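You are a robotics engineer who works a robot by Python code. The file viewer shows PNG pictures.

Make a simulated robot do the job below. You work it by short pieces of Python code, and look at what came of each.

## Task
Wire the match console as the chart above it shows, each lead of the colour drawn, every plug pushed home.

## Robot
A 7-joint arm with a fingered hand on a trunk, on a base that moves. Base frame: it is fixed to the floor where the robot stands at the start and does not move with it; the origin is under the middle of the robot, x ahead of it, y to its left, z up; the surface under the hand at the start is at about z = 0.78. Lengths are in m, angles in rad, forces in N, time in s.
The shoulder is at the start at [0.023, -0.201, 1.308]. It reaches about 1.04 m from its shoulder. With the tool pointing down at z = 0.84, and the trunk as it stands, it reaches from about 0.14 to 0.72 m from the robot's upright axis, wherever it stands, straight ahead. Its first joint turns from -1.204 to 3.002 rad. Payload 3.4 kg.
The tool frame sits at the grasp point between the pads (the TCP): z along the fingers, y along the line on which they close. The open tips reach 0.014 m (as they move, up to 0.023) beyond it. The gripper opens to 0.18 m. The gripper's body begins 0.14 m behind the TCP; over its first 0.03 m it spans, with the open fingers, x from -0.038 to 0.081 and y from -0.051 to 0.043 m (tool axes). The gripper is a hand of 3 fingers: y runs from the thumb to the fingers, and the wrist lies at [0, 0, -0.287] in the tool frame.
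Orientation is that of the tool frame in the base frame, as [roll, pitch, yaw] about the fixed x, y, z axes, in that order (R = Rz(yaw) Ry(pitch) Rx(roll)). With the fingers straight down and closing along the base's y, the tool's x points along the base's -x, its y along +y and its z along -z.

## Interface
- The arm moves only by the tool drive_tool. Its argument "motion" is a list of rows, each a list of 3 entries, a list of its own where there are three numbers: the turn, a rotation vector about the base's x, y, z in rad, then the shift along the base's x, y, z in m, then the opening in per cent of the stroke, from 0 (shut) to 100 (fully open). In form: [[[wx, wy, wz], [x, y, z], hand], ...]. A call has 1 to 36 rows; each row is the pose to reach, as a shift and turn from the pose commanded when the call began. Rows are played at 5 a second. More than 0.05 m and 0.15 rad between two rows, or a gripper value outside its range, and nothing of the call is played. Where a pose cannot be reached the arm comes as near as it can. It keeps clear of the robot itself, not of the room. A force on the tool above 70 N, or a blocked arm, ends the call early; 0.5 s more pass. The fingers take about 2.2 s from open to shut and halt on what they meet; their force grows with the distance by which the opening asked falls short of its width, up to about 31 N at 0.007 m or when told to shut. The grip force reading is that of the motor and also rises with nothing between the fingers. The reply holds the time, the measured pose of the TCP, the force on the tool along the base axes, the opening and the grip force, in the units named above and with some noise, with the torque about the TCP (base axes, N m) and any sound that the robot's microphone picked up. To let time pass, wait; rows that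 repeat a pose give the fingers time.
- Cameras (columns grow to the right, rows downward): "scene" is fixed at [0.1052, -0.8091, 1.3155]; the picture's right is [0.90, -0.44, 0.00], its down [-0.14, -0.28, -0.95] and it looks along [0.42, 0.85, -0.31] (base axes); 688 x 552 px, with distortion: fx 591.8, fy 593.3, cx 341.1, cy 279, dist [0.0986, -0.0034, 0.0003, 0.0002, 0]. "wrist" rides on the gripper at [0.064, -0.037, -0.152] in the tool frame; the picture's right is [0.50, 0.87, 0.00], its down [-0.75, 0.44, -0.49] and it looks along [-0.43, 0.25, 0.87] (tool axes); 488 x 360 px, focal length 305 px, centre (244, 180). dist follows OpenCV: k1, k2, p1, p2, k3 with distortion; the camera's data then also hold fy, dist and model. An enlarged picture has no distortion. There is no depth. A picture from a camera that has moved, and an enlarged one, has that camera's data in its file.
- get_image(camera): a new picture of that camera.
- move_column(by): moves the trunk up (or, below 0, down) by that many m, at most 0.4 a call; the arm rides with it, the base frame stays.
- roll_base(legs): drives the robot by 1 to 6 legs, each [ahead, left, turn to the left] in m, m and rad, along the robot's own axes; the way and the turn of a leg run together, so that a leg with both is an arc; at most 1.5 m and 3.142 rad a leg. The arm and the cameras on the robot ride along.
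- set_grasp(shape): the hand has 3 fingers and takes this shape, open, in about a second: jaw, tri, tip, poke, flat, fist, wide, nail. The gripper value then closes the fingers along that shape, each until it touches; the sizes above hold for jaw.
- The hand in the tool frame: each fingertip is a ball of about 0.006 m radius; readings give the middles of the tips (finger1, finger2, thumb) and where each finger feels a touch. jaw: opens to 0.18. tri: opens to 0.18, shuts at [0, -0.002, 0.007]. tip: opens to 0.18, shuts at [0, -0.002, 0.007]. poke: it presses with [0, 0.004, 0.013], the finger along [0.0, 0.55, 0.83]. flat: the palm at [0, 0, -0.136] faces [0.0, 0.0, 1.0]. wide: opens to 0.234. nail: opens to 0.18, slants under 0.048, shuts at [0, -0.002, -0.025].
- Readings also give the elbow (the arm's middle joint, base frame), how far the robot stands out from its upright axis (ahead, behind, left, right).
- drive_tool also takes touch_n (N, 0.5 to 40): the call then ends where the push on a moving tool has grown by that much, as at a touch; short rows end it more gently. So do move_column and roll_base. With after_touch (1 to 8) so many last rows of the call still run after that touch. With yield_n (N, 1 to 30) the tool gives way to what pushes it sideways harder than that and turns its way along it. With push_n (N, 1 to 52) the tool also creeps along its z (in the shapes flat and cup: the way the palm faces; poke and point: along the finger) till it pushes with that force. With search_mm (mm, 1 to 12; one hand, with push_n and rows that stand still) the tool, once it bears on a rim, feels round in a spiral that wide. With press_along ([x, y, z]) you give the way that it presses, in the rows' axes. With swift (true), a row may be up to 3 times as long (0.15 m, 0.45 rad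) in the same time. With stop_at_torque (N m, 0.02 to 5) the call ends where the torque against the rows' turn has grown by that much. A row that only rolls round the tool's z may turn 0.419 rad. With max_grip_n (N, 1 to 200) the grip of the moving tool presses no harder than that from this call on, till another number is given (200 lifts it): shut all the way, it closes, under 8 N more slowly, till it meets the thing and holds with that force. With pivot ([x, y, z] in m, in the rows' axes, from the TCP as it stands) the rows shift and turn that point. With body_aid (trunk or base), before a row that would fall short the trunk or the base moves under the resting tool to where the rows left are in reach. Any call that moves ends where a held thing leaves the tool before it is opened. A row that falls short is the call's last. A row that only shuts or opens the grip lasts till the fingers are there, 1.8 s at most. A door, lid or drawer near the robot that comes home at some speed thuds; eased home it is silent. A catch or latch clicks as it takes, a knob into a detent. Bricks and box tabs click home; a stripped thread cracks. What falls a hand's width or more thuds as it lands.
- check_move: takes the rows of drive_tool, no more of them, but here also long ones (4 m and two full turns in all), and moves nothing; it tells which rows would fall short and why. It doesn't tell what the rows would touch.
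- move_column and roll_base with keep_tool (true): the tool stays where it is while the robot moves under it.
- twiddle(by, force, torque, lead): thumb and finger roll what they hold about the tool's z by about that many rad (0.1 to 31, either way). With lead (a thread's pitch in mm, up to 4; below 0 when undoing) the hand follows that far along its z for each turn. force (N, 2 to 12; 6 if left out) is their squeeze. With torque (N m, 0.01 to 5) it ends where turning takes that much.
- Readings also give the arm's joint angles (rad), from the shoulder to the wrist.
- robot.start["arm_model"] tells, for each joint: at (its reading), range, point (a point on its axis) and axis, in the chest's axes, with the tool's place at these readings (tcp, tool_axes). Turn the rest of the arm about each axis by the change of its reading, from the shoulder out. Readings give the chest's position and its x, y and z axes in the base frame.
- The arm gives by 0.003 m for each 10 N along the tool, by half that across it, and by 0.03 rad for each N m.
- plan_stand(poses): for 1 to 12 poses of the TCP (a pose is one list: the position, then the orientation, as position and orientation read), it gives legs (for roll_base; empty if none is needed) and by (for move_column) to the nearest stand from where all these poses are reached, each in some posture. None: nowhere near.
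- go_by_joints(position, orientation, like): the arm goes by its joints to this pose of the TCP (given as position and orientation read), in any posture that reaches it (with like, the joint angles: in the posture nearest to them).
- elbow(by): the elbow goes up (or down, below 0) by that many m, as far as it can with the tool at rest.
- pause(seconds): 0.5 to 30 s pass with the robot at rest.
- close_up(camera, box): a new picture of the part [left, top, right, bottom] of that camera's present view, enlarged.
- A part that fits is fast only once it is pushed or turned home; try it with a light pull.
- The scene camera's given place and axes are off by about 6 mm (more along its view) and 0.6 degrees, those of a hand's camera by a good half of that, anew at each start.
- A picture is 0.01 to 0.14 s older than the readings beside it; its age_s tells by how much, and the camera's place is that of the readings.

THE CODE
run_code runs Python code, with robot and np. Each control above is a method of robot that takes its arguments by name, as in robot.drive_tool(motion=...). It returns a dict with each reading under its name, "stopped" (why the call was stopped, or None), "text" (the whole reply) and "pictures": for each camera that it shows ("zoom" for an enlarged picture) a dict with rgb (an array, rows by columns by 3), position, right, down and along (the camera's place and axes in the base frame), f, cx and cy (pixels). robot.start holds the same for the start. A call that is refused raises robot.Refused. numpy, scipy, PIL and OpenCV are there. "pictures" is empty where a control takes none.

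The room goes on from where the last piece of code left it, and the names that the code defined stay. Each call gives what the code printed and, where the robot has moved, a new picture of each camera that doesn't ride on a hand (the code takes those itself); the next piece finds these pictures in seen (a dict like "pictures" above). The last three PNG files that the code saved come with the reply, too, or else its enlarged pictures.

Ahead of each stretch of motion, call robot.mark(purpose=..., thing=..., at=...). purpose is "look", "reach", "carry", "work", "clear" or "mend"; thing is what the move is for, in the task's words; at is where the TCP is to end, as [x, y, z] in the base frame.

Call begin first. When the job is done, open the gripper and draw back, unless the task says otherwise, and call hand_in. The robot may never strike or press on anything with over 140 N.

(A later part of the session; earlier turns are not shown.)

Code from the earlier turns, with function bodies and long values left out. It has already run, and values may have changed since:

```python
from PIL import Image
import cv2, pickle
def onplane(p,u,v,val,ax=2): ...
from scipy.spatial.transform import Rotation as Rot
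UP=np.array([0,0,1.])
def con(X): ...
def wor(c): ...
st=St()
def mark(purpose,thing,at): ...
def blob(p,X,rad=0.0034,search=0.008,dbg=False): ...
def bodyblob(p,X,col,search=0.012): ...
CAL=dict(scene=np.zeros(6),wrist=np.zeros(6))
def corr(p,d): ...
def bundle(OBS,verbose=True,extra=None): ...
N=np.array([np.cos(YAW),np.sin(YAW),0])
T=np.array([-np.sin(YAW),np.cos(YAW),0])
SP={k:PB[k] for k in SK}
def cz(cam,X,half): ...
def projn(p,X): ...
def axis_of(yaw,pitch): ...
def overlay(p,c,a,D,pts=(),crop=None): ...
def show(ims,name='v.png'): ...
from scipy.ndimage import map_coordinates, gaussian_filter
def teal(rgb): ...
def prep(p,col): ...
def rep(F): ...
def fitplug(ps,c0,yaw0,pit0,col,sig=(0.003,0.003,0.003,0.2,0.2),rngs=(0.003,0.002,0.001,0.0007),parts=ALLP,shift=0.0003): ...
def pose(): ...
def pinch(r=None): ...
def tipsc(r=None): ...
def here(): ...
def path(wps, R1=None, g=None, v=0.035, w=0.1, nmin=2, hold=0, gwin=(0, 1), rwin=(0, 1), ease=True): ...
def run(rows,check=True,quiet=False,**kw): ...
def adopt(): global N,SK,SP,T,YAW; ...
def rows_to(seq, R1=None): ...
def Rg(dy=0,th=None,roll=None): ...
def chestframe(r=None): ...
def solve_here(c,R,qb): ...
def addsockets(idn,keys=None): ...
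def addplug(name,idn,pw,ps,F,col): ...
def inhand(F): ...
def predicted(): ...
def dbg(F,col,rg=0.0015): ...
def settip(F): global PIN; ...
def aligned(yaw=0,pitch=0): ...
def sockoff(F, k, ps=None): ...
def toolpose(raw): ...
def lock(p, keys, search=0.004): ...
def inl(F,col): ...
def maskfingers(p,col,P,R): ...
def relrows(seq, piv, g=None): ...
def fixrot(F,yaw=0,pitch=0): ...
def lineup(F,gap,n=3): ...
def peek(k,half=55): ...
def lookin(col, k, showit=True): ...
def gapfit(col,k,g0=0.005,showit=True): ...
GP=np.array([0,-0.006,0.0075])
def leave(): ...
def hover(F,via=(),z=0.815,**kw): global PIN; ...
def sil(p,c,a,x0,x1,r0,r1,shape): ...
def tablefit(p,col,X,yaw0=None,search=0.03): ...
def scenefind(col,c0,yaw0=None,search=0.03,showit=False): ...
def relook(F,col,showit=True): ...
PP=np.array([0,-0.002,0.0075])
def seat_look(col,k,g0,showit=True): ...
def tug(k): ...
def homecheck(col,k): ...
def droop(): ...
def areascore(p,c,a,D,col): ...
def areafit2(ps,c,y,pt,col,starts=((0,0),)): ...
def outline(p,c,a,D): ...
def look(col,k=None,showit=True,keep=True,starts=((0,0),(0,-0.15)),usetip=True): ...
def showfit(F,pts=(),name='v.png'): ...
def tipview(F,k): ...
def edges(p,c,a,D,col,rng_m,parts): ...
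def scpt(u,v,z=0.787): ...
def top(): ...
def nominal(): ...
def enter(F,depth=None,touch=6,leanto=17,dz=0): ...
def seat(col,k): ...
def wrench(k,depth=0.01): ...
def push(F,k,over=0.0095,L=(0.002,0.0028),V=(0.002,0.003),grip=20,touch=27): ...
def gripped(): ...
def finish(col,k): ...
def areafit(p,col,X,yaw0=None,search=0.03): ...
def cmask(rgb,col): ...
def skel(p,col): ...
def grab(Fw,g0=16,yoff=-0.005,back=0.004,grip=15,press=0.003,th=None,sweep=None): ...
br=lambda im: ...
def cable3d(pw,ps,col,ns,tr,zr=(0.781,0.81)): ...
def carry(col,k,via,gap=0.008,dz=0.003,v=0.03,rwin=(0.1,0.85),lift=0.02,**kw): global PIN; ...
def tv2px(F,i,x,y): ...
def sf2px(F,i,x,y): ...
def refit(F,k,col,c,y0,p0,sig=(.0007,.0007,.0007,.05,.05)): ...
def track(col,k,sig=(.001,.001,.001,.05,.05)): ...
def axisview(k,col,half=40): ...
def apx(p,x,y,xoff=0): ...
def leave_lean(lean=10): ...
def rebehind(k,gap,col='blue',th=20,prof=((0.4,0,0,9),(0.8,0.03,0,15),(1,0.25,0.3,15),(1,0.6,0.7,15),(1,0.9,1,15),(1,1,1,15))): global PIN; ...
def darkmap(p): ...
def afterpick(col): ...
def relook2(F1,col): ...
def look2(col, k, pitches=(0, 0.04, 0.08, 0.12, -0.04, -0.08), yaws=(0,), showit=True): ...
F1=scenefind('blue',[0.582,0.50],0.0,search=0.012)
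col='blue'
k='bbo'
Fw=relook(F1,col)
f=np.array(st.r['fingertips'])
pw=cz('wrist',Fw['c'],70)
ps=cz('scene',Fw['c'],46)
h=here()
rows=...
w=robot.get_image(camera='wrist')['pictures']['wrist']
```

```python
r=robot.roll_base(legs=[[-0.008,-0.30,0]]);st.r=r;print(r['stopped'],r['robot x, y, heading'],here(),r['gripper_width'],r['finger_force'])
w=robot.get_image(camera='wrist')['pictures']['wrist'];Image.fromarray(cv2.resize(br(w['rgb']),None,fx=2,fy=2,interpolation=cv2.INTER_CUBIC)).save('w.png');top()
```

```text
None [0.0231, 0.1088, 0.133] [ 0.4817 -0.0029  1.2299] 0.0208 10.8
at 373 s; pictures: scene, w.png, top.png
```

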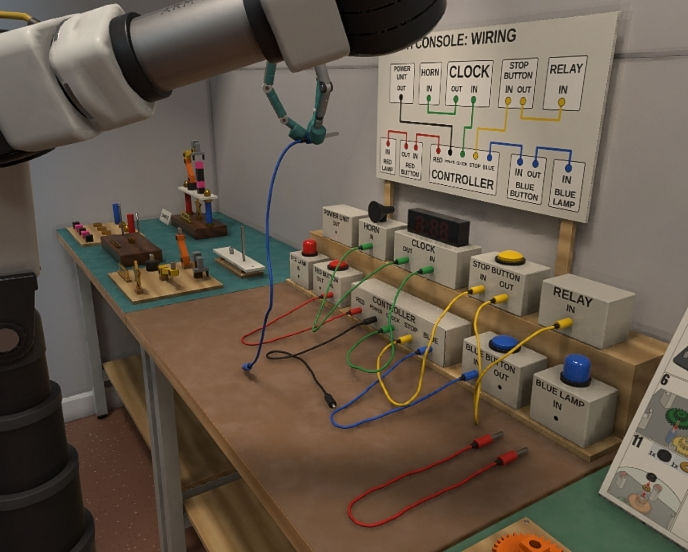

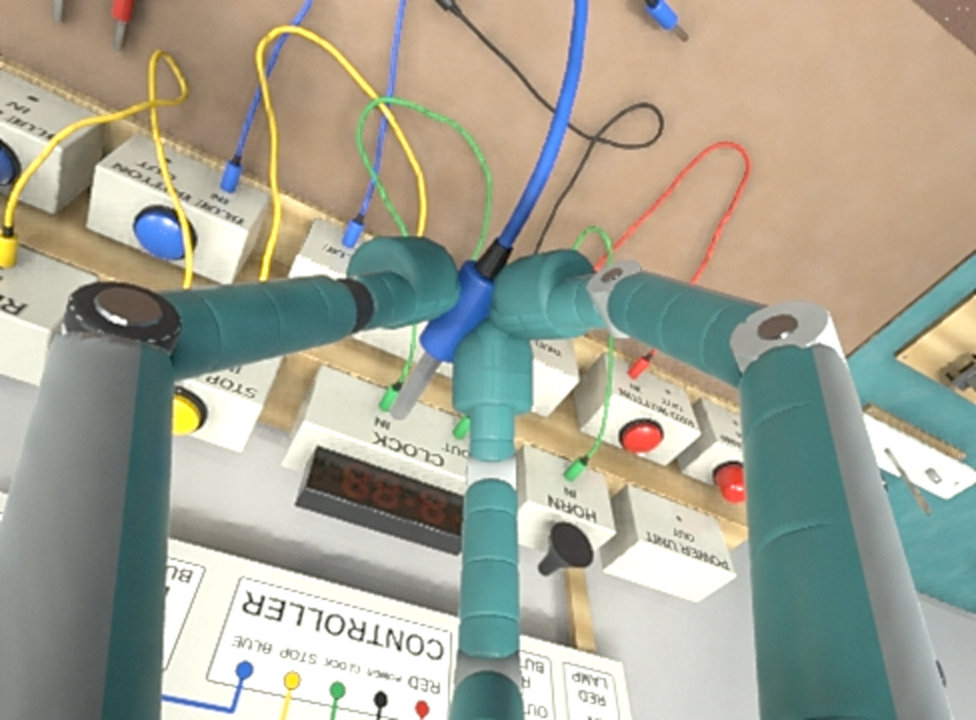

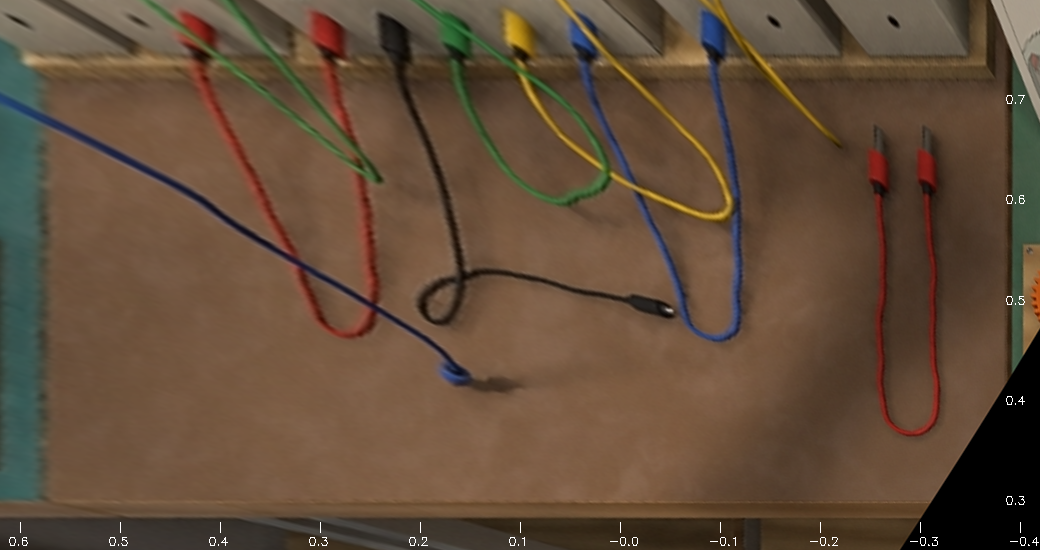

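```python
pw=corr(robot.get_image(camera='wrist')['pictures']['wrist'],CAL['wrist'])
ps=corr(robot.close_up(camera='scene',box=[420,280,620,440])['pictures']['zoom'],CAL['scene'])
im=ps['rgb'].astype(float);m=((im[...,0]>1.8*im[...,2]+20)&(im[...,1]>0.7*im[...,0])&(im[...,1]>90)).astype(np.uint8);dts=cv2.distanceTransform(m,cv2.DIST_L2,5)
YL=[]
for uv in ((188,280),(180,220),(165,180),(156,140),(153,110),(154,70),(163,52),(178,70),(185,92),(168,103),(130,111),(90,123),(60,136),(30,168),(12,205)):
    zs=np.arange(0.781,0.96,0.001);Xs=np.array([onplane(pw,uv[0]/2,uv[1]/2,z) for z in zs]);U=projn(ps,Xs);d=map_coordinates(dts,[U[:,1],U[:,0]],order=1)
    pk=[i for i in range(len(d)) if d[i]>1.5 and d[i]>=d[max(i-4,0):i+5].max()]
    print(uv,[con(Xs[i]).round(3).tolist() for i in pk])
```

```text
(188, 280) [[0.829, -0.143, 0.849], [0.753, -0.125, 0.941]]
(180, 220) [[0.765, -0.164, 0.849], [0.713, -0.146, 0.923]]
(165, 180) [[0.726, -0.181, 0.858], [0.699, -0.17, 0.9]]
(156, 140) [[0.693, -0.194, 0.859], [0.684, -0.19, 0.874]]
(153, 110) [[0.671, -0.203, 0.853]]
(154, 70) [[0.655, -0.218, 0.82], [0.63, -0.202, 0.872], [0.627, -0.2, 0.878], [0.593, -0.177, 0.95]]
(163, 52) [[0.587, -0.179, 0.933]]
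(178, 70) [[0.595, -0.169, 0.929]]
(185, 92) [[0.674, -0.2, 0.79], [0.606, -0.161, 0.933]]
(168, 103) [[0.674, -0.201, 0.825], [0.61, -0.165, 0.951]]
(130, 111) [[0.671, -0.213, 0.872], [0.664, -0.209, 0.884]]
(90, 123) [[0.682, -0.23, 0.896], [0.649, -0.208, 0.951]]
(60, 136) [[0.694, -0.242, 0.912]]
(30, 168) [[0.718, -0.251, 0.931]]
(12, 205) [[0.748, -0.255, 0.943]]
at 373 s; pictures: 963_zoom.png
```

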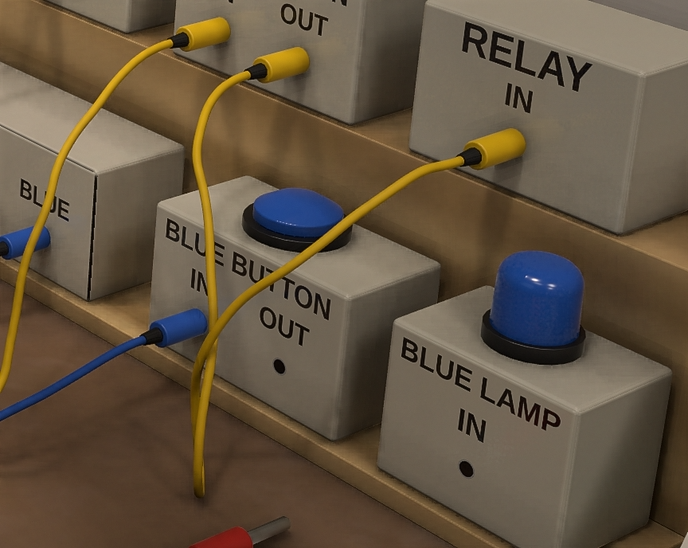

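```python
st.ch=np.array([-0.003,-0.0045,0.008]);st.ah=np.array([-0.985,0.0,0.17]);st.ah/=np.linalg.norm(st.ah)
F=look2(col,None,pitches=(0,0.06,-0.06),showit=False)
PIN=GP.copy()
rows=path([[0.48,-0.09,1.14],[0.50,-0.165,1.03],[0.555,-0.182,0.915],[0.595,-0.175,0.835]],aligned(),v=0.028,rwin=(0.3,0.9))
run(rows)
w=robot.get_image(camera='wrist')['pictures']['wrist'];Image.fromarray(cv2.resize(br(w['rgb']),None,fx=2,fy=2,interpolation=cv2.INTER_CUBIC)).save('w.png');top()
p=robot.close_up(camera='scene',box=[420,320,580,448])['pictures']['zoom'];Image.fromarray(br(p['rgb'])).save('z.png')
```

```text
start 0.00 0.00 -> [0.4847 0.0005 1.2306] yaw 0.7 pitch -0.6 [40, 11]
  start 0.00 0.06 -> [0.4854 0.001  1.2274] yaw -0.9 pitch 5.4 [46, 13]
  start 0.00 -0.06 -> [0.4848 0.0004 1.2305] yaw 2.2 pitch -5.6 [35, 11]
c [0.4854 0.001  1.2274] yaw -0.9 pitch 5.4 n [46, 13] sd [0.54 0.7  0.55] [0.3 0.7] res 0.06 sh [ 0.4 -1.3  0.1 -0.3]
in hand [-4.9 -3.8 10.4] [-0.998 -0.007  0.058] lean 3.3
t 378.1 stop: None | pinch [ 0.5959 -0.1732  0.8342] F [ 0.1  1.  -0.5] w 0.0208 ff 10.5 q [ 1.26  1.01 -1.58  1.9   1.31 -1.25 -0.64]
   > touch: [[0.004, 0.0038, 0.0087], [-0.0045, 0.0039, 0.0076], [0.0001, -0.0106, 0.0073]]
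at 378 s; pictures: scene, w.png, top.png, z.png
```

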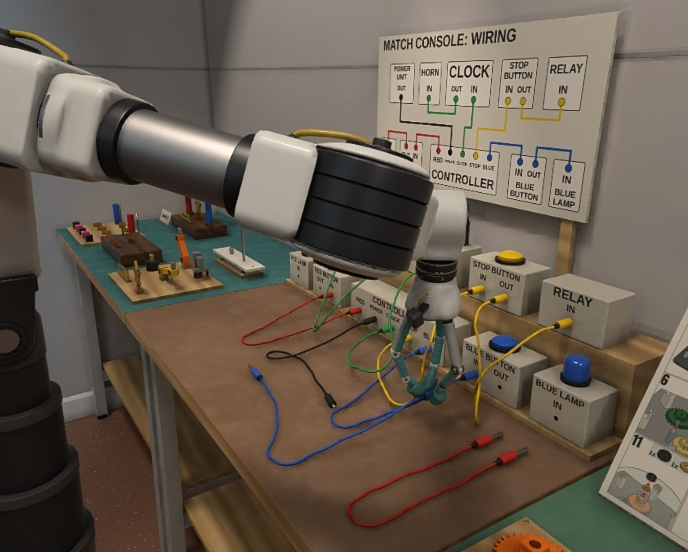

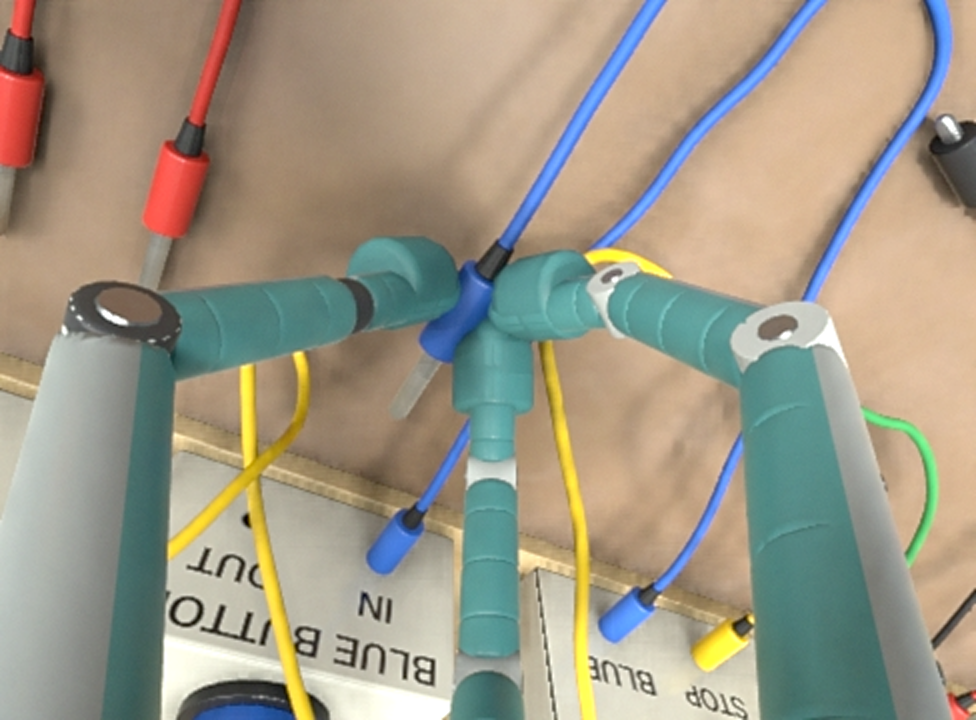

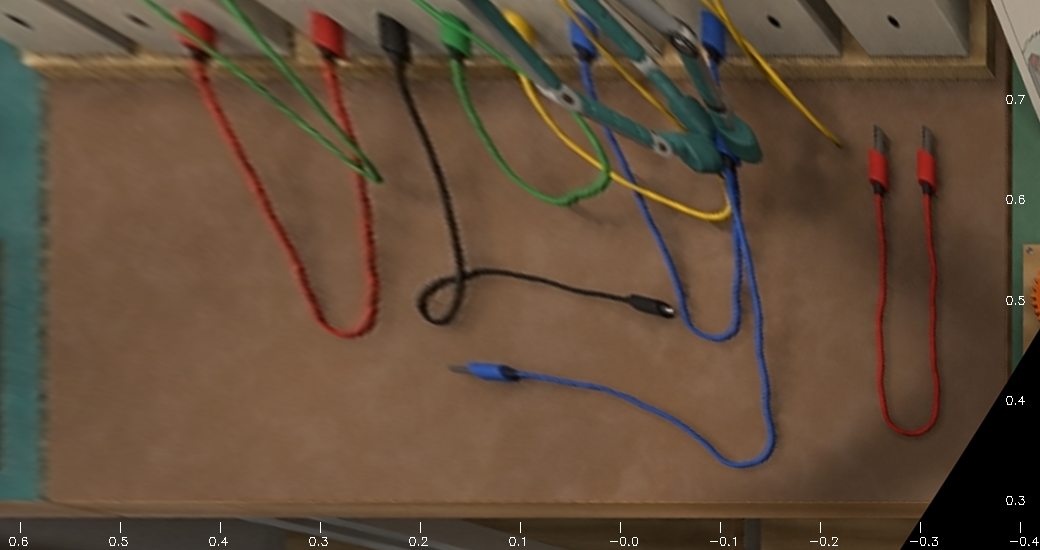

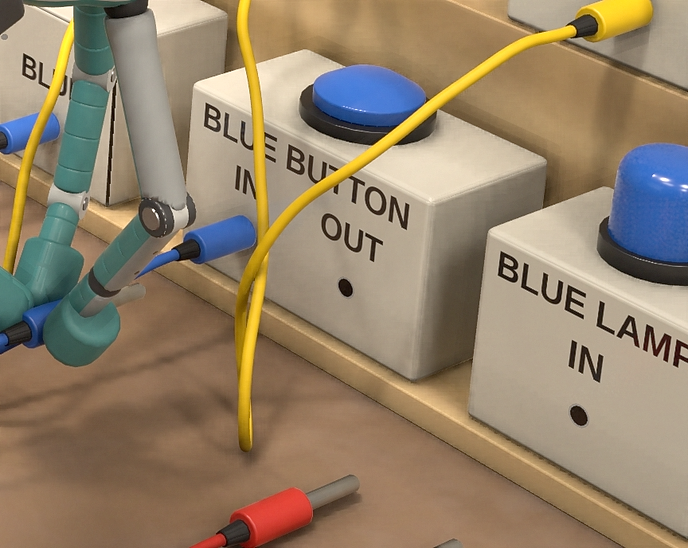

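```python
pw=corr(robot.get_image(camera='wrist')['pictures']['wrist'],CAL['wrist'])
ps=corr(robot.close_up(camera='scene',box=[420,320,580,448])['pictures']['zoom'],CAL['scene'])
def ymask(p):
    im=p['rgb'].astype(float);m=((im[...,0]>1.8*im[...,2]+20)&(im[...,1]>0.7*im[...,0])&(im[...,1]>70)).astype(np.uint8);return cv2.distanceTransform(m,cv2.DIST_L2,5)
def tri(pw,ps,uvs,zr=(0.781,0.96)):
    dts=ymask(ps)
    for uv in uvs:
        zs=np.arange(*zr,0.0005);Xs=np.array([onplane(pw,uv[0]/2,uv[1]/2,z) for z in zs]);U=projn(ps,Xs);d=map_coordinates(dts,[U[:,1],U[:,0]],order=1)
        pk=[i for i in range(len(d)) if d[i]>1.5 and d[i]>=d[max(i-6,0):i+7].max()]
        print(uv,[con(Xs[i]).round(3).tolist() for i in pk])
tri(pw,ps,((302,712),(280,620),(262,550),(253,490),(249,430),(247,370),(298,355),(303,385),(292,430),(265,458),(225,500),(180,543)))
F=look2(col,None,pitches=(0,0.06,-0.06))
```

```text
(302, 712) [[0.828, -0.135, 0.838], [0.699, -0.169, 0.899]]
(280, 620) [[0.736, -0.174, 0.852], [0.689, -0.183, 0.881], [0.563, -0.208, 0.958]]
(262, 550) [[0.694, -0.193, 0.857], [0.68, -0.195, 0.867], [0.559, -0.211, 0.956]]
(253, 490) [[0.672, -0.204, 0.854], [0.556, -0.213, 0.954]]
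(249, 430) [[0.664, -0.212, 0.839], [0.552, -0.215, 0.952]]
(247, 370) [[0.653, -0.219, 0.826], [0.55, -0.217, 0.95]]
(298, 355) [[0.669, -0.205, 0.788], [0.551, -0.214, 0.945]]
(303, 385) [[0.674, -0.199, 0.797], [0.552, -0.213, 0.946]]
(292, 430) [[0.678, -0.198, 0.818], [0.627, -0.204, 0.872], [0.554, -0.212, 0.949]]
(265, 458) [[0.673, -0.204, 0.839], [0.665, -0.204, 0.847], [0.555, -0.213, 0.952]]
(225, 500) [[0.667, -0.21, 0.864], [0.555, -0.215, 0.956]]
(180, 543) [[0.673, -0.217, 0.877], [0.656, -0.216, 0.889]]
  start 0.00 0.00 -> [ 0.5995 -0.1718  0.8324] yaw -0.3 pitch -0.1 [39, 17]
  start 0.00 0.06 -> [ 0.5996 -0.1717  0.8325] yaw 0.4 pitch 1.0 [34, 12]
  start 0.00 -0.06 -> [ 0.5996 -0.1723  0.8318] yaw 0.2 pitch -0.5 [36, 13]
c [ 0.5995 -0.1718  0.8324] yaw -0.3 pitch -0.1 n [34, 17] sd [0.61 0.66 0.75] [0.4 0.7] res 0.06 sh [-0.3 -0.1 -0.  -0. ]
in hand [-5.1 -3.5 10.5] [-0.998 -0.007  0.062] lean 3.5
at 378 s; pictures: v.png
```

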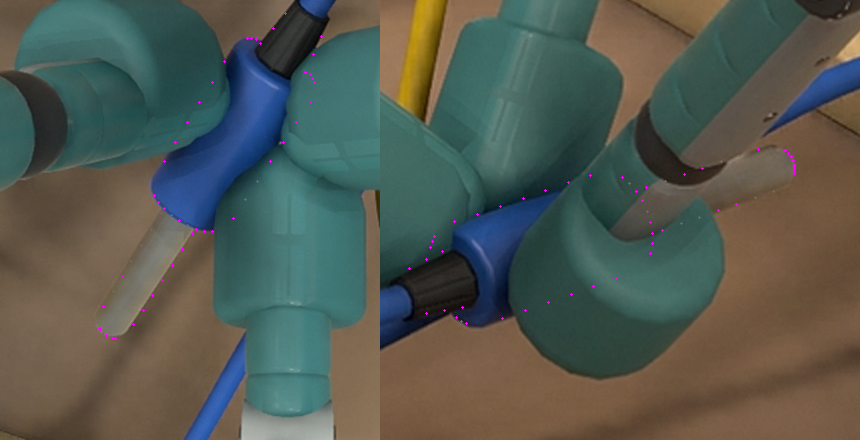

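```python
carry(col,k,[[0.675,-0.173,0.829],[0.695,-0.180,0.825]],gap=0.009,v=0.016,lift=0)
F=look2(col,k,pitches=(0,0.05,-0.05))
w=robot.get_image(camera='wrist')['pictures']['wrist'];Image.fromarray(cv2.resize(br(w['rgb']),None,fx=2,fy=2,interpolation=cv2.INTER_CUBIC)).save('w.png')
p=robot.close_up(camera='scene',box=[420,320,580,448])['pictures']['zoom'];Image.fromarray(br(p['rgb'])).save('z.png')
```

```text
t 380.1 stop: None | pinch [ 0.722  -0.195   0.8199] F [-0.9 -0.3 -0.1] w 0.0184 ff 10.4 q [ 1.28  0.87 -1.57  1.56  1.39 -1.24 -0.85]
   > touch: [[0.0043, 0.0042, 0.0075], [-0.0044, 0.004, 0.0093], [0.0002, -0.0088, 0.0058]]
lock None [-0.1 -0. ]
  start 0.00 0.00 -> [ 0.6775 -0.1949  0.8196] yaw 0.0 pitch 0.3 [43, 10]
  start 0.00 0.05 -> [ 0.6774 -0.1947  0.8212] yaw -0.0 pitch -0.2 [44, 10]
  start 0.00 -0.05 -> [ 0.678  -0.1949  0.818 ] yaw 0.1 pitch -0.0 [40, 12]
c [ 0.6774 -0.1947  0.8212] yaw -0.0 pitch -0.2 n [43, 10] sd [0.61 0.62 0.63] [0.3 0.6] res 0.03 sh [0.1 0.2 0.  0. ]
in hand [-4.4 -3.4  9.5] [-0.998 -0.014  0.065] lean 3.7
socket - tip (mm) [10.1 -0.2 -3.6]
at 380 s; pictures: scene, v.png, w.png, z.png
```

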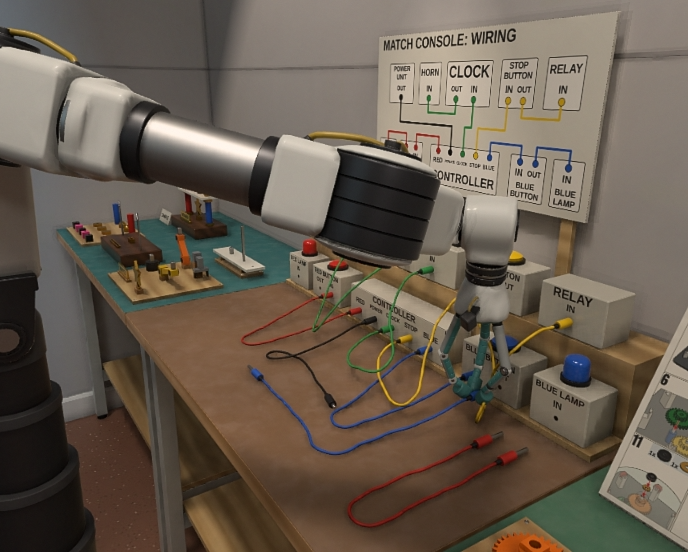

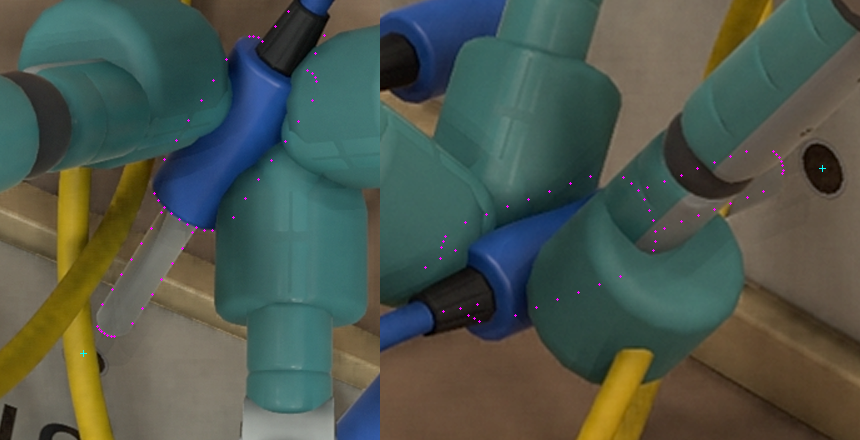

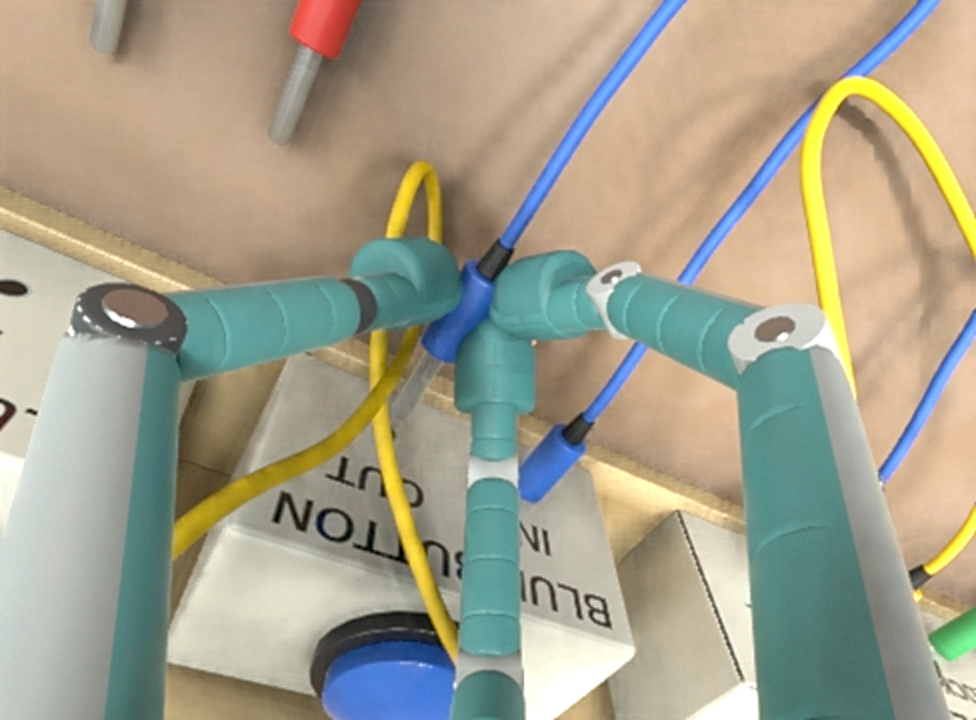

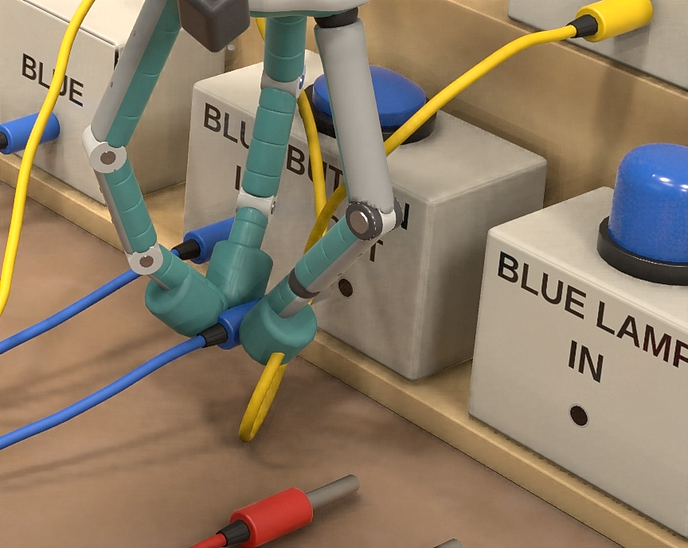

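```python
G=refit(F,k,col,wor([0.678,-0.1949,0.8178]),0,0,sig=(.001,.001,.0007,.05,.05));showfit(G,[SP[k]]);tipview(G,k)
```

```text
c [ 0.679  -0.1946  0.8181] yaw 1.2 pitch -1.7 n [23, 12] sd [0.29 0.31 0.51] [0.5 0.7] res 0.05 sh [ 0. -0. -0. -0.]
[23, 13] in hand [-5.8 -3.6 12.8] [-0.996  0.005  0.093] socket - tip [ 8.5 -1.2  0.8]
at 380 s; pictures: v.png, v2.png
```

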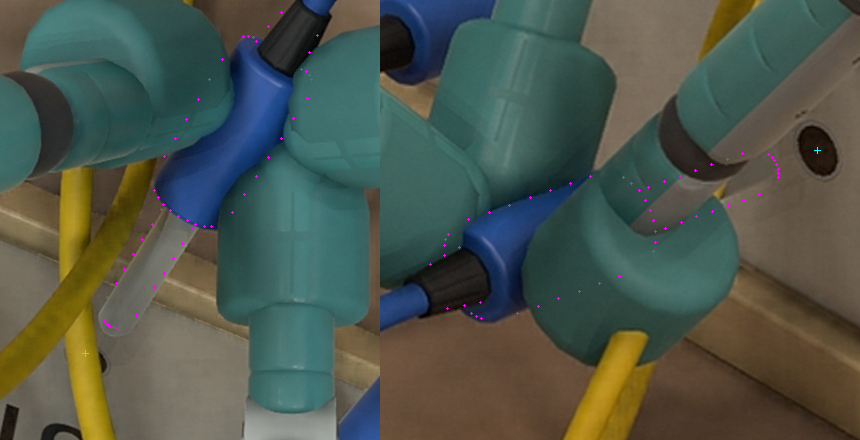

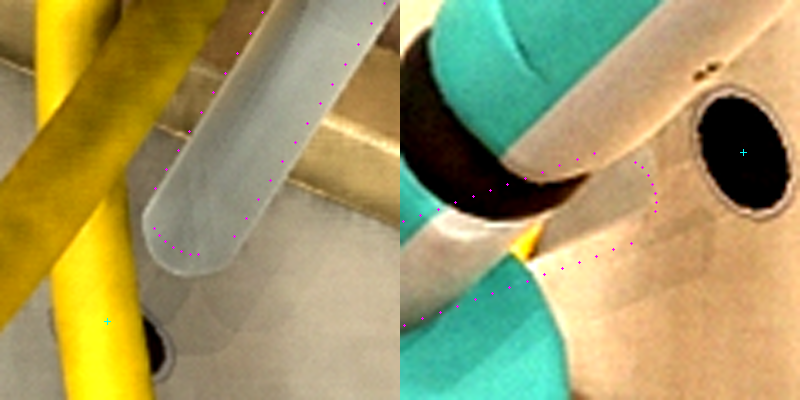

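```python
pw_,ps_=G['ps'];pw_=dict(pw_);d_=np.array([0.00028,0.0013]);sh_=-d_[0]*pw_['right']-d_[1]*pw_['down'];pw_['position']=pw_['position']+sh_
P_,R_=toolpose(pw_['raw']) if False else (G['P']+sh_,G['R'])
for z0,p0 in ((0.8185,0.04),(0.819,0.02),(0.818,0.06)):
    H=refit(dict(ps=[pw_,ps_],P=P_,R=R_),k,col,wor([0.678,-0.1949,z0]),0,p0,sig=(.001,.001,.001,.05,.05))
H=refit(dict(ps=[pw_,ps_],P=P_,R=R_),k,col,wor([0.678,-0.1949,0.8185]),0,0.04,sig=(.001,.001,.001,.05,.05))
showfit(H,[SP[k]]);tipview(H,k)
```

```text
c [ 0.6774 -0.1951  0.8188] yaw -0.2 pitch 1.0 n [45, 10] sd [0.27 0.24 0.39] [0.3 0.5] res 0.03 sh [0. 0. 0. 0.]
[45, 9] in hand [-5.1 -3.2 11.2] [-0.999 -0.015  0.044] socket - tip [10.1  0.3 -2.1]
c [ 0.6773 -0.1951  0.8189] yaw -0.1 pitch 1.0 n [44, 10] sd [0.27 0.25 0.39] [0.3 0.5] res 0.03 sh [ 0.  0.  0. -0.]
[45, 10] in hand [-5.  -3.2 11.1] [-0.999 -0.014  0.045] socket - tip [10.2  0.3 -2.1]
c [ 0.6774 -0.195   0.8187] yaw -0.2 pitch 1.1 n [45, 10] sd [0.3  0.25 0.56] [0.3 0.7] res 0.03 sh [0. 0. 0. 0.]
[45, 8] in hand [-5.1 -3.1 11.4] [-0.999 -0.015  0.043] socket - tip [10.   0.2 -2. ]
c [ 0.6774 -0.1951  0.8188] yaw -0.2 pitch 1.0 n [45, 10] sd [0.27 0.24 0.39] [0.3 0.5] res 0.03 sh [0. 0. 0. 0.]
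[45, 9] in hand [-5.1 -3.2 11.2] [-0.999 -0.015  0.044] socket - tip [10.1  0.3 -2.1]
at 380 s; pictures: v.png, v2.png
```

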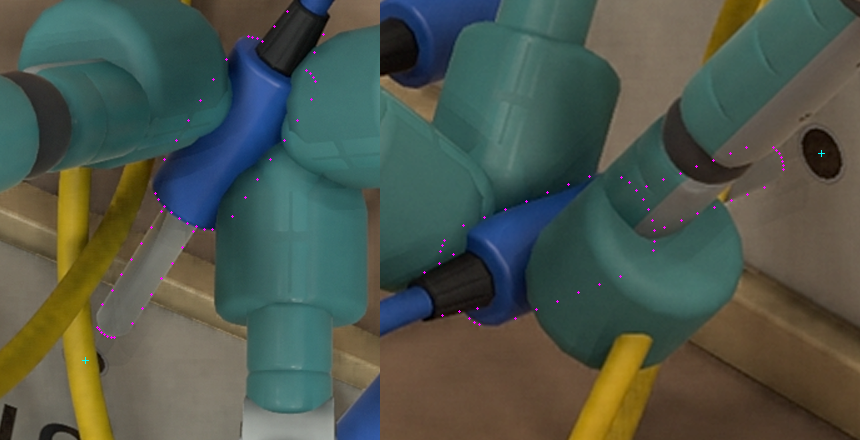

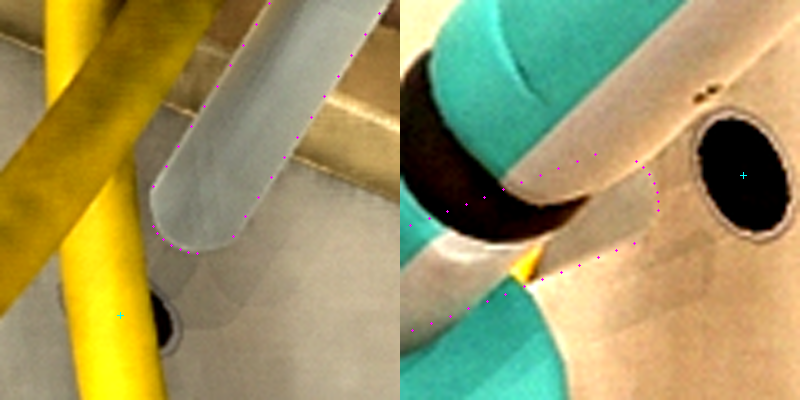

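```python
F=H
mark('work','blue lead plug into the blue button OUT socket',SP[k]-0.036*N)
r=enter(F,dz=-0.0002,leanto=13);wrench(k);Fi=lookin(col,k)
w=robot.get_image(camera='wrist')['pictures']['wrist'];Image.fromarray(cv2.resize(br(w['rgb']),None,fx=2,fy=2,interpolation=cv2.INTER_CUBIC)).save('w.png')
```

```text
t 382.4 stop: None | pinch [ 0.7435 -0.1938  0.8249] F [-5.3 -0.8 -0.4] w 0.0169 ff 15.1 q [ 1.23  0.92 -1.56  1.64  1.23 -1.1  -0.78]
   > touch: [-, [-0.0025, 0.0046, 0.0093], [-0.0003, -0.0109, 0.0069]]
F [-5.3 -0.8 -0.4] M at socket [ 0.012 -0.022  0.007]
c [ 0.6983 -0.1948  0.8175] yaw 1.9 pitch 0.7 n [12, 0] sd [1.17 0.45 0.49] [1.2 1.5] res 0.02 sh [-0.4 -0.   0.  -0. ]
gap to face 19.2 mm in hand [-2.6 -2.9  9.6] lean 12.2
at 382 s; pictures: scene, v.png, w.png
```

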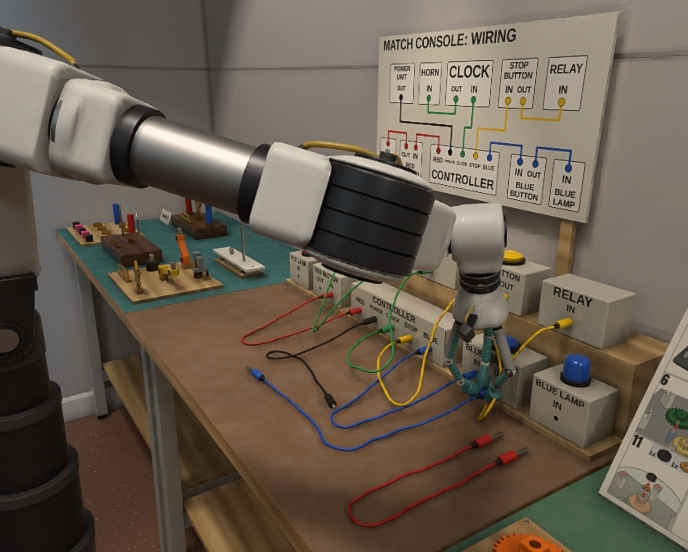

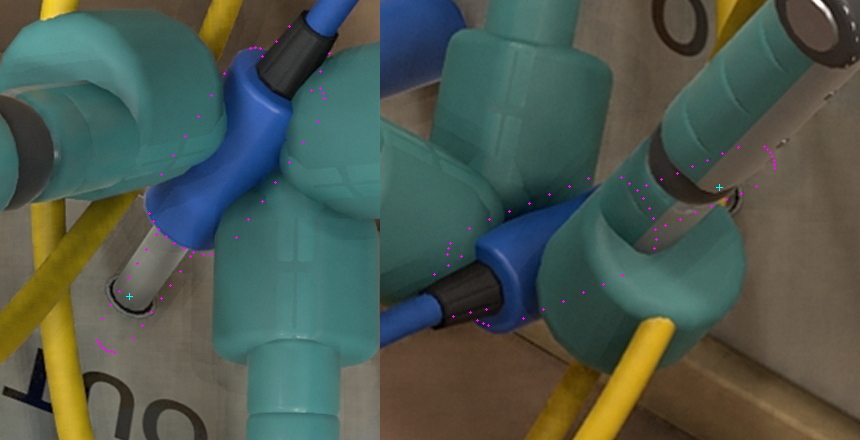

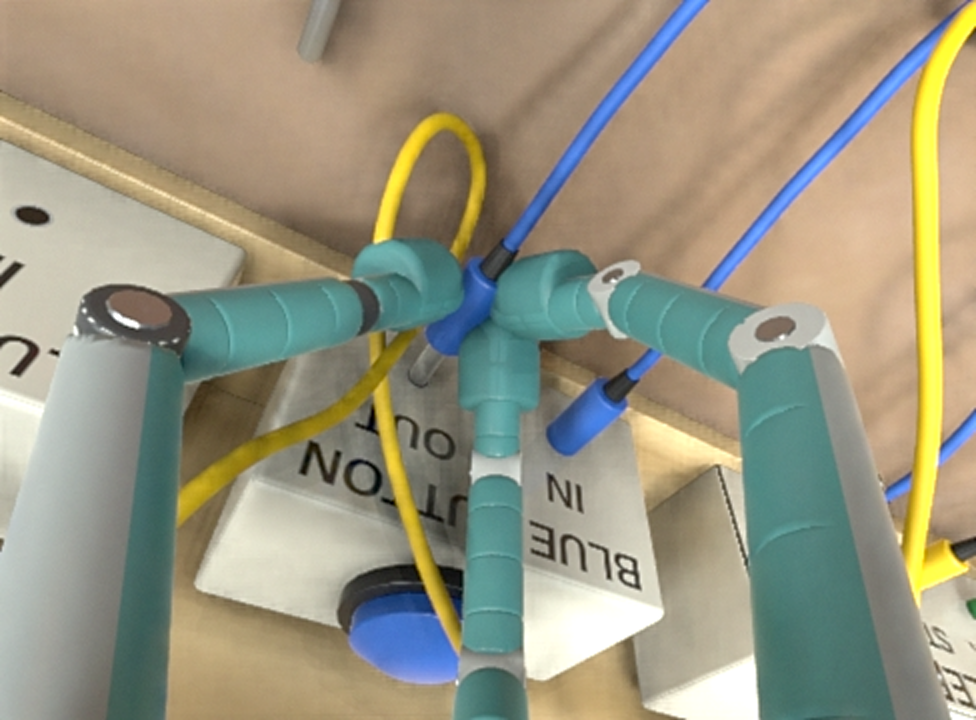

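```python
def rebehind2(k,gap,th=22,g=12.5,tb=0.0022,bk=0.014,dz=-0.001):
    global PIN
    PIN=PP.copy()
    P,R=toolpose(robot.get_image(camera='wrist')['pictures']['wrist']);P=(P+np.array(st.r['position']))/2
    R1=Rg(0,np.radians(th),0);rv=Rot.from_matrix(R1@R.T).as_rotvec();c0=P+R@PIN;c1=SP[k]-N*(gap+0.028+bk)+tb*T+dz*UP;rows=[]
    for sr,sp,sz,gg in ((0.4,0,0,9),(0.8,0.03,0,g),(1,0.25,0.3,g),(1,0.6,0.7,g),(1,0.9,1,g),(1,1,1,g)):
        Rk=Rot.from_rotvec(rv*sr).as_matrix()@R;d=con(c1-c0)*[sp,sz,sz]
        rows.append([[float(a) for a in rv*sr],[float(a) for a in c0+wor(d)-Rk@PIN-P],gg])
    run(rows,check=False)
rebehind2(k,0.017);F=seat_look(col,k,0.017)
w=robot.get_image(camera='wrist')['pictures']['wrist'];Image.fromarray(cv2.resize(br(w['rgb']),None,fx=2,fy=2,interpolation=cv2.INTER_CUBIC)).save('w.png')
```

```text
t 385.0 stop: None | pinch [ 0.6755 -0.1939  0.8187] F [ 0.3  0.2 -0.4] w 0.0214 ff 0.2 q [ 1.15  1.   -1.6   1.86  0.86 -1.05 -0.5 ]
c [ 0.6998 -0.194   0.8166] yaw -0.6 pitch 1.2 n [30, 11] sd [0.77 0.62 0.62] [0.4 0.9] res 0.05 sh [ 0.8  0.1  0.  -0. ]
gap 17.7 [31, 11] sleeve - tips (mm) [ 6.7 -0.3 -1.2]
at 385 s; pictures: scene, v.png, w.png
```

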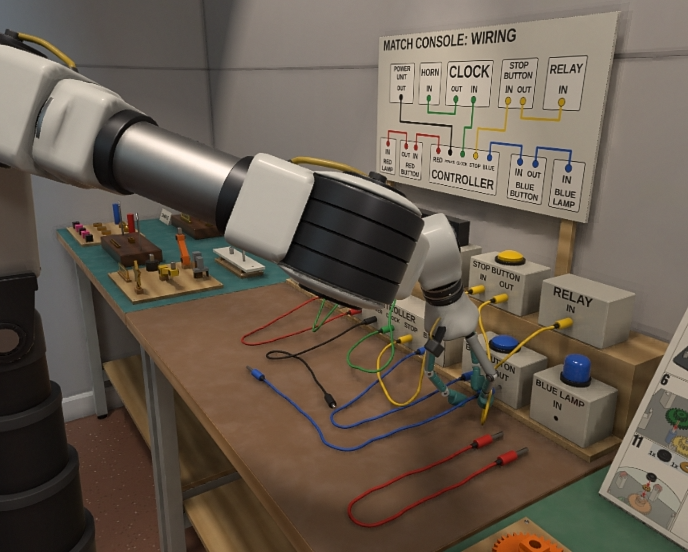

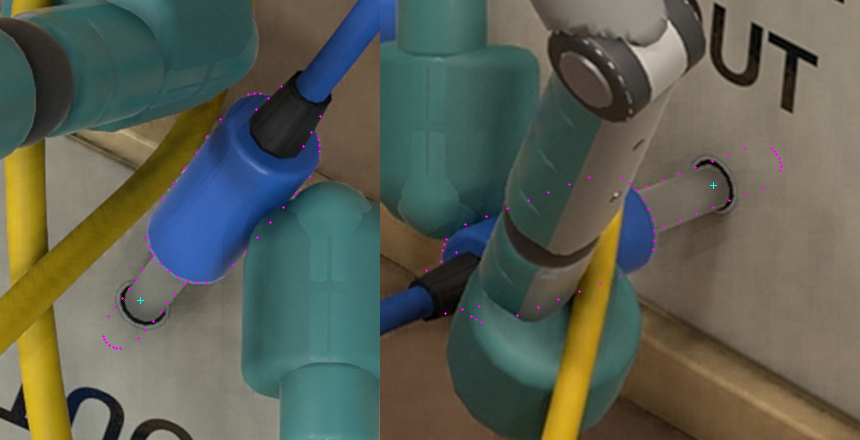

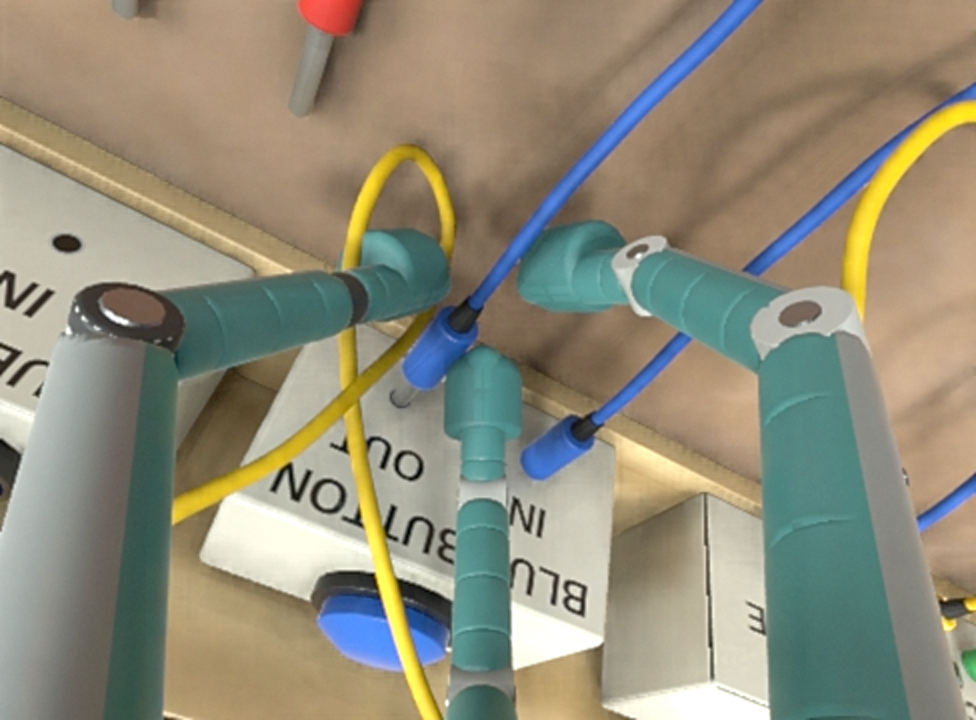

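```python
def push(F,k,over=0.0095,L=(0.002,0.0028),V=(0.002,0.003),grip=20,touch=27,pre=0.0):
    o=F['off'];x0=o[0]+pre;gap=F['gap']+0.0007;z0=[-pre,o[1],o[2]];Z3=[0,0,0];seq=[(z0,Z3,9),(np.add(z0,[0.002,0,0]),Z3,5)]
    seq+=[(np.add(z0,[x0*s,0,0]),Z3,g) for s,g in ((0.5,5),(0.8,5),(1,0),(1.1,0))]
    x1=x0+0.0015+gap;n=max(int(np.ceil((x1+0.004-x0*1.1)/0.004)),2)
    e=con(SP[k])-con(F['c']-F['a']*(F['D']['hb']+0.004));e[0]=0
    for i in range(1,n+1):
        s=i/n;f=min(1,i/2);seq.append((np.add(z0,[x0*1.1+(x1+0.004-x0*1.1)*s,L[0]*f,V[0]*f])+e*f*0.5,Z3,0))
    end=np.add(z0,[x1+over-0.0015,L[1],V[1]])+e*0.5
    seq+=[((seq[-1][0]+end)/2,Z3,0)]+[(end,Z3,0)]*2
    r=run(relrows(seq,np.zeros(3)),check=False,touch_n=touch,max_grip_n=grip);print((tipsc()[2]-con(SP[k]))*1000)
    st.W=wrench(k,0.015);st.snap='snap' in r['text'];return st.snap
F['off'][2]-=0.0005
ok=push(F,k,over=0.008,L=(0.0018,0.0025),V=(0.002,0.003),pre=0.002);print(ok);homecheck(col,k);axisview(k,col)
```

```text
t 388.2 stop: None | pinch [ 0.6961 -0.193   0.8166] F [-25.   -1.3   2.3] w 0.0113 ff 20.1 q [ 1.17  0.95 -1.58  1.76  0.92 -1.06 -0.56]
   > touch: [-, -, [0.001, -0.0058, 0.0062]]
   > heard: snap
[-36.4419  -5.3407   1.6242]
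F [-25.   -1.3   2.3] M at socket [0.044 0.107 0.07 ]
True
bbo gap -0.3 +- 0.4 11
at 388 s; pictures: scene, v.png
```

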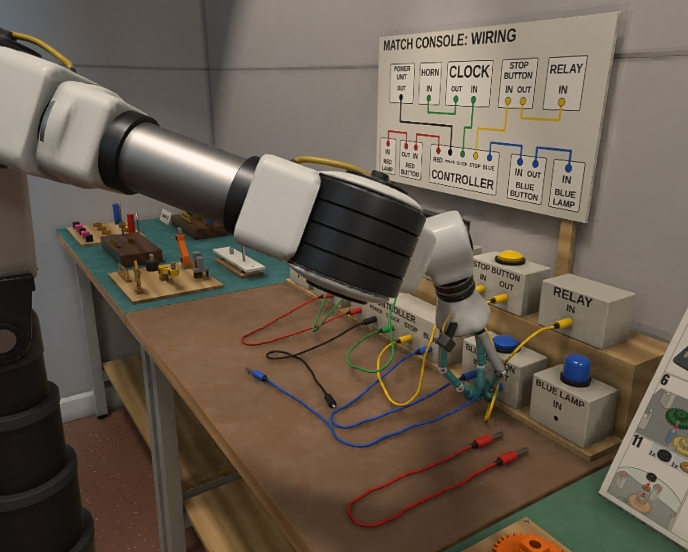

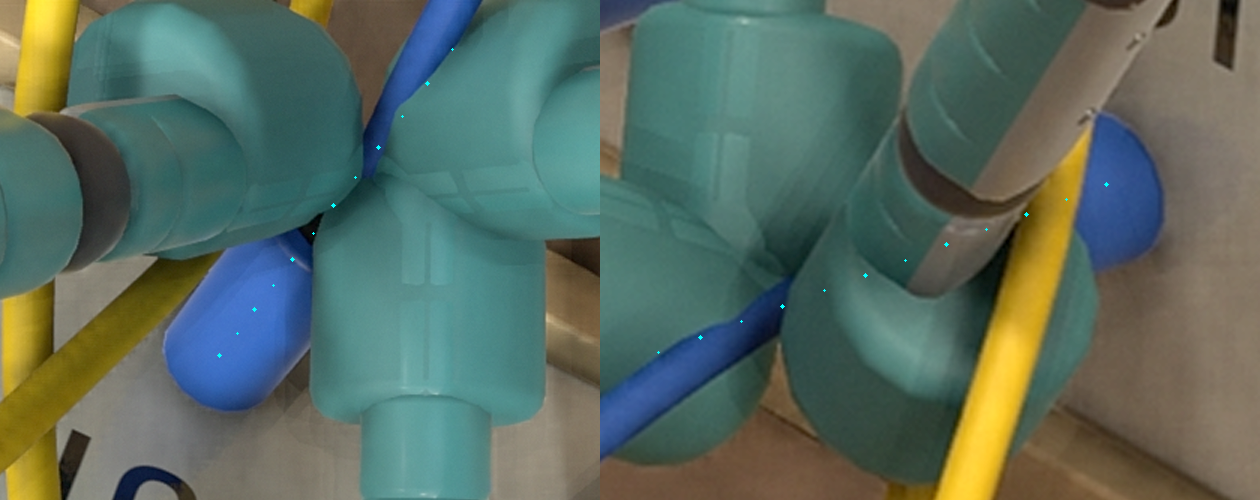

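```python
finish(col,k)
F1=scenefind('red',[0.623,-0.308],0.0,search=0.012);F2=scenefind('red',[0.623,-0.26],0.0,search=0.012)
qs=np.array([1.5,1.0,-1.0,2.1,1.7,-1.7,-0.4]);PIN=GP.copy()
for t in (-0.3,-0.15,0.0,0.2):
  for n in (0.49,0.56,0.66):
    q,e,el=solve_here(np.array([n,t,1.32]),Rg(0,np.radians(10)),qs);print(n,t,q.round(1),'%.3f'%e,el.round(2))
top()
```

```text
t 389.2 stop: None | pinch [ 0.6929 -0.1942  0.8166] F [-2.2 -1.4  1.1] w 0.011 ff 20.5 q [ 1.15  0.97 -1.58  1.79  0.89 -1.05 -0.54]
   > touch: [-, -, [-0.0013, -0.0056, 0.0074]]
F [-2.2 -1.4  1.1] M at socket [0.002 0.05  0.068]
t 390.4 stop: None | pinch [ 0.6881 -0.1926  0.8227] F [-0.  -1.1 -0.5] w 0.0329 ff 0.1 q [ 1.16  0.98 -1.58  1.82  0.88 -1.06 -0.53]
bbo gap -0.4 +- 0.3 13
c [ 0.6264 -0.3092  0.787 ] yaw 0.5 pitch -0.7 n [73] sd [0.29 0.19 0.19] [0.3 0.4] res 0.02 sh [-0.  0.]
  area score 0.81 inl [73] edge-area (mm) [ 0.1 -0.   0. ] 0.5 deg
c [ 0.6264 -0.2613  0.787 ] yaw 0.5 pitch -0.6 n [73] sd [0.29 0.21 0.19] [0.4 0.4] res 0.02 sh [-0.  0.]
  area score 0.81 inl [73] edge-area (mm) [0.3 0.  0. ] -1.1 deg
0.49 -0.3 [ 2.5  1.3 -1.7  1.9  2.  -1.9 -0.8] 0.000 [ 0.17 -0.46  1.4 ]
0.56 -0.3 [ 2.2  1.1 -1.5  1.7  1.9 -1.9 -0.9] 0.000 [ 0.22 -0.43  1.4 ]
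0.66 -0.3 [ 2.   0.9 -1.4  1.3  1.7 -1.9 -1.1] 0.000 [ 0.3  -0.38  1.41]
0.49 -0.15 [ 2.1  1.1 -1.2  2.   2.1 -1.9 -0.4] 0.000 [ 0.26 -0.42  1.4 ]
0.56 -0.15 [ 2.   0.9 -1.2  1.8  1.9 -1.9 -0.5] 0.000 [ 0.29 -0.39  1.4 ]
0.66 -0.15 [ 2.   0.8 -1.3  1.5  1.8 -1.9 -0.7] 0.000 [ 0.35 -0.34  1.41]
0.49 0.0 [ 2.   0.7 -1.1  2.   2.  -1.9 -0.1] 0.000 [ 0.35 -0.32  1.42]
0.56 0.0 [ 1.9  0.6 -1.1  1.9  1.9 -1.9 -0.2] 0.000 [ 0.37 -0.3   1.41]
0.66 0.0 [ 1.9  0.5 -1.2  1.5  1.7 -1.9 -0.5] 0.000 [ 0.4  -0.25  1.41]
0.49 0.2 [ 2.   0.2 -1.1  1.8  1.9 -1.9  0.2] 0.000 [ 0.42 -0.15  1.45]
0.56 0.2 [ 1.9  0.2 -1.1  1.6  1.8 -1.9 -0. ] 0.000 [ 0.42 -0.13  1.43]
0.66 0.2 [ 1.9  0.1 -1.2  1.2  1.6 -1.9 -0.3] 0.000 [ 0.43 -0.09  1.43]
at 390 s; pictures: scene, top.png
```

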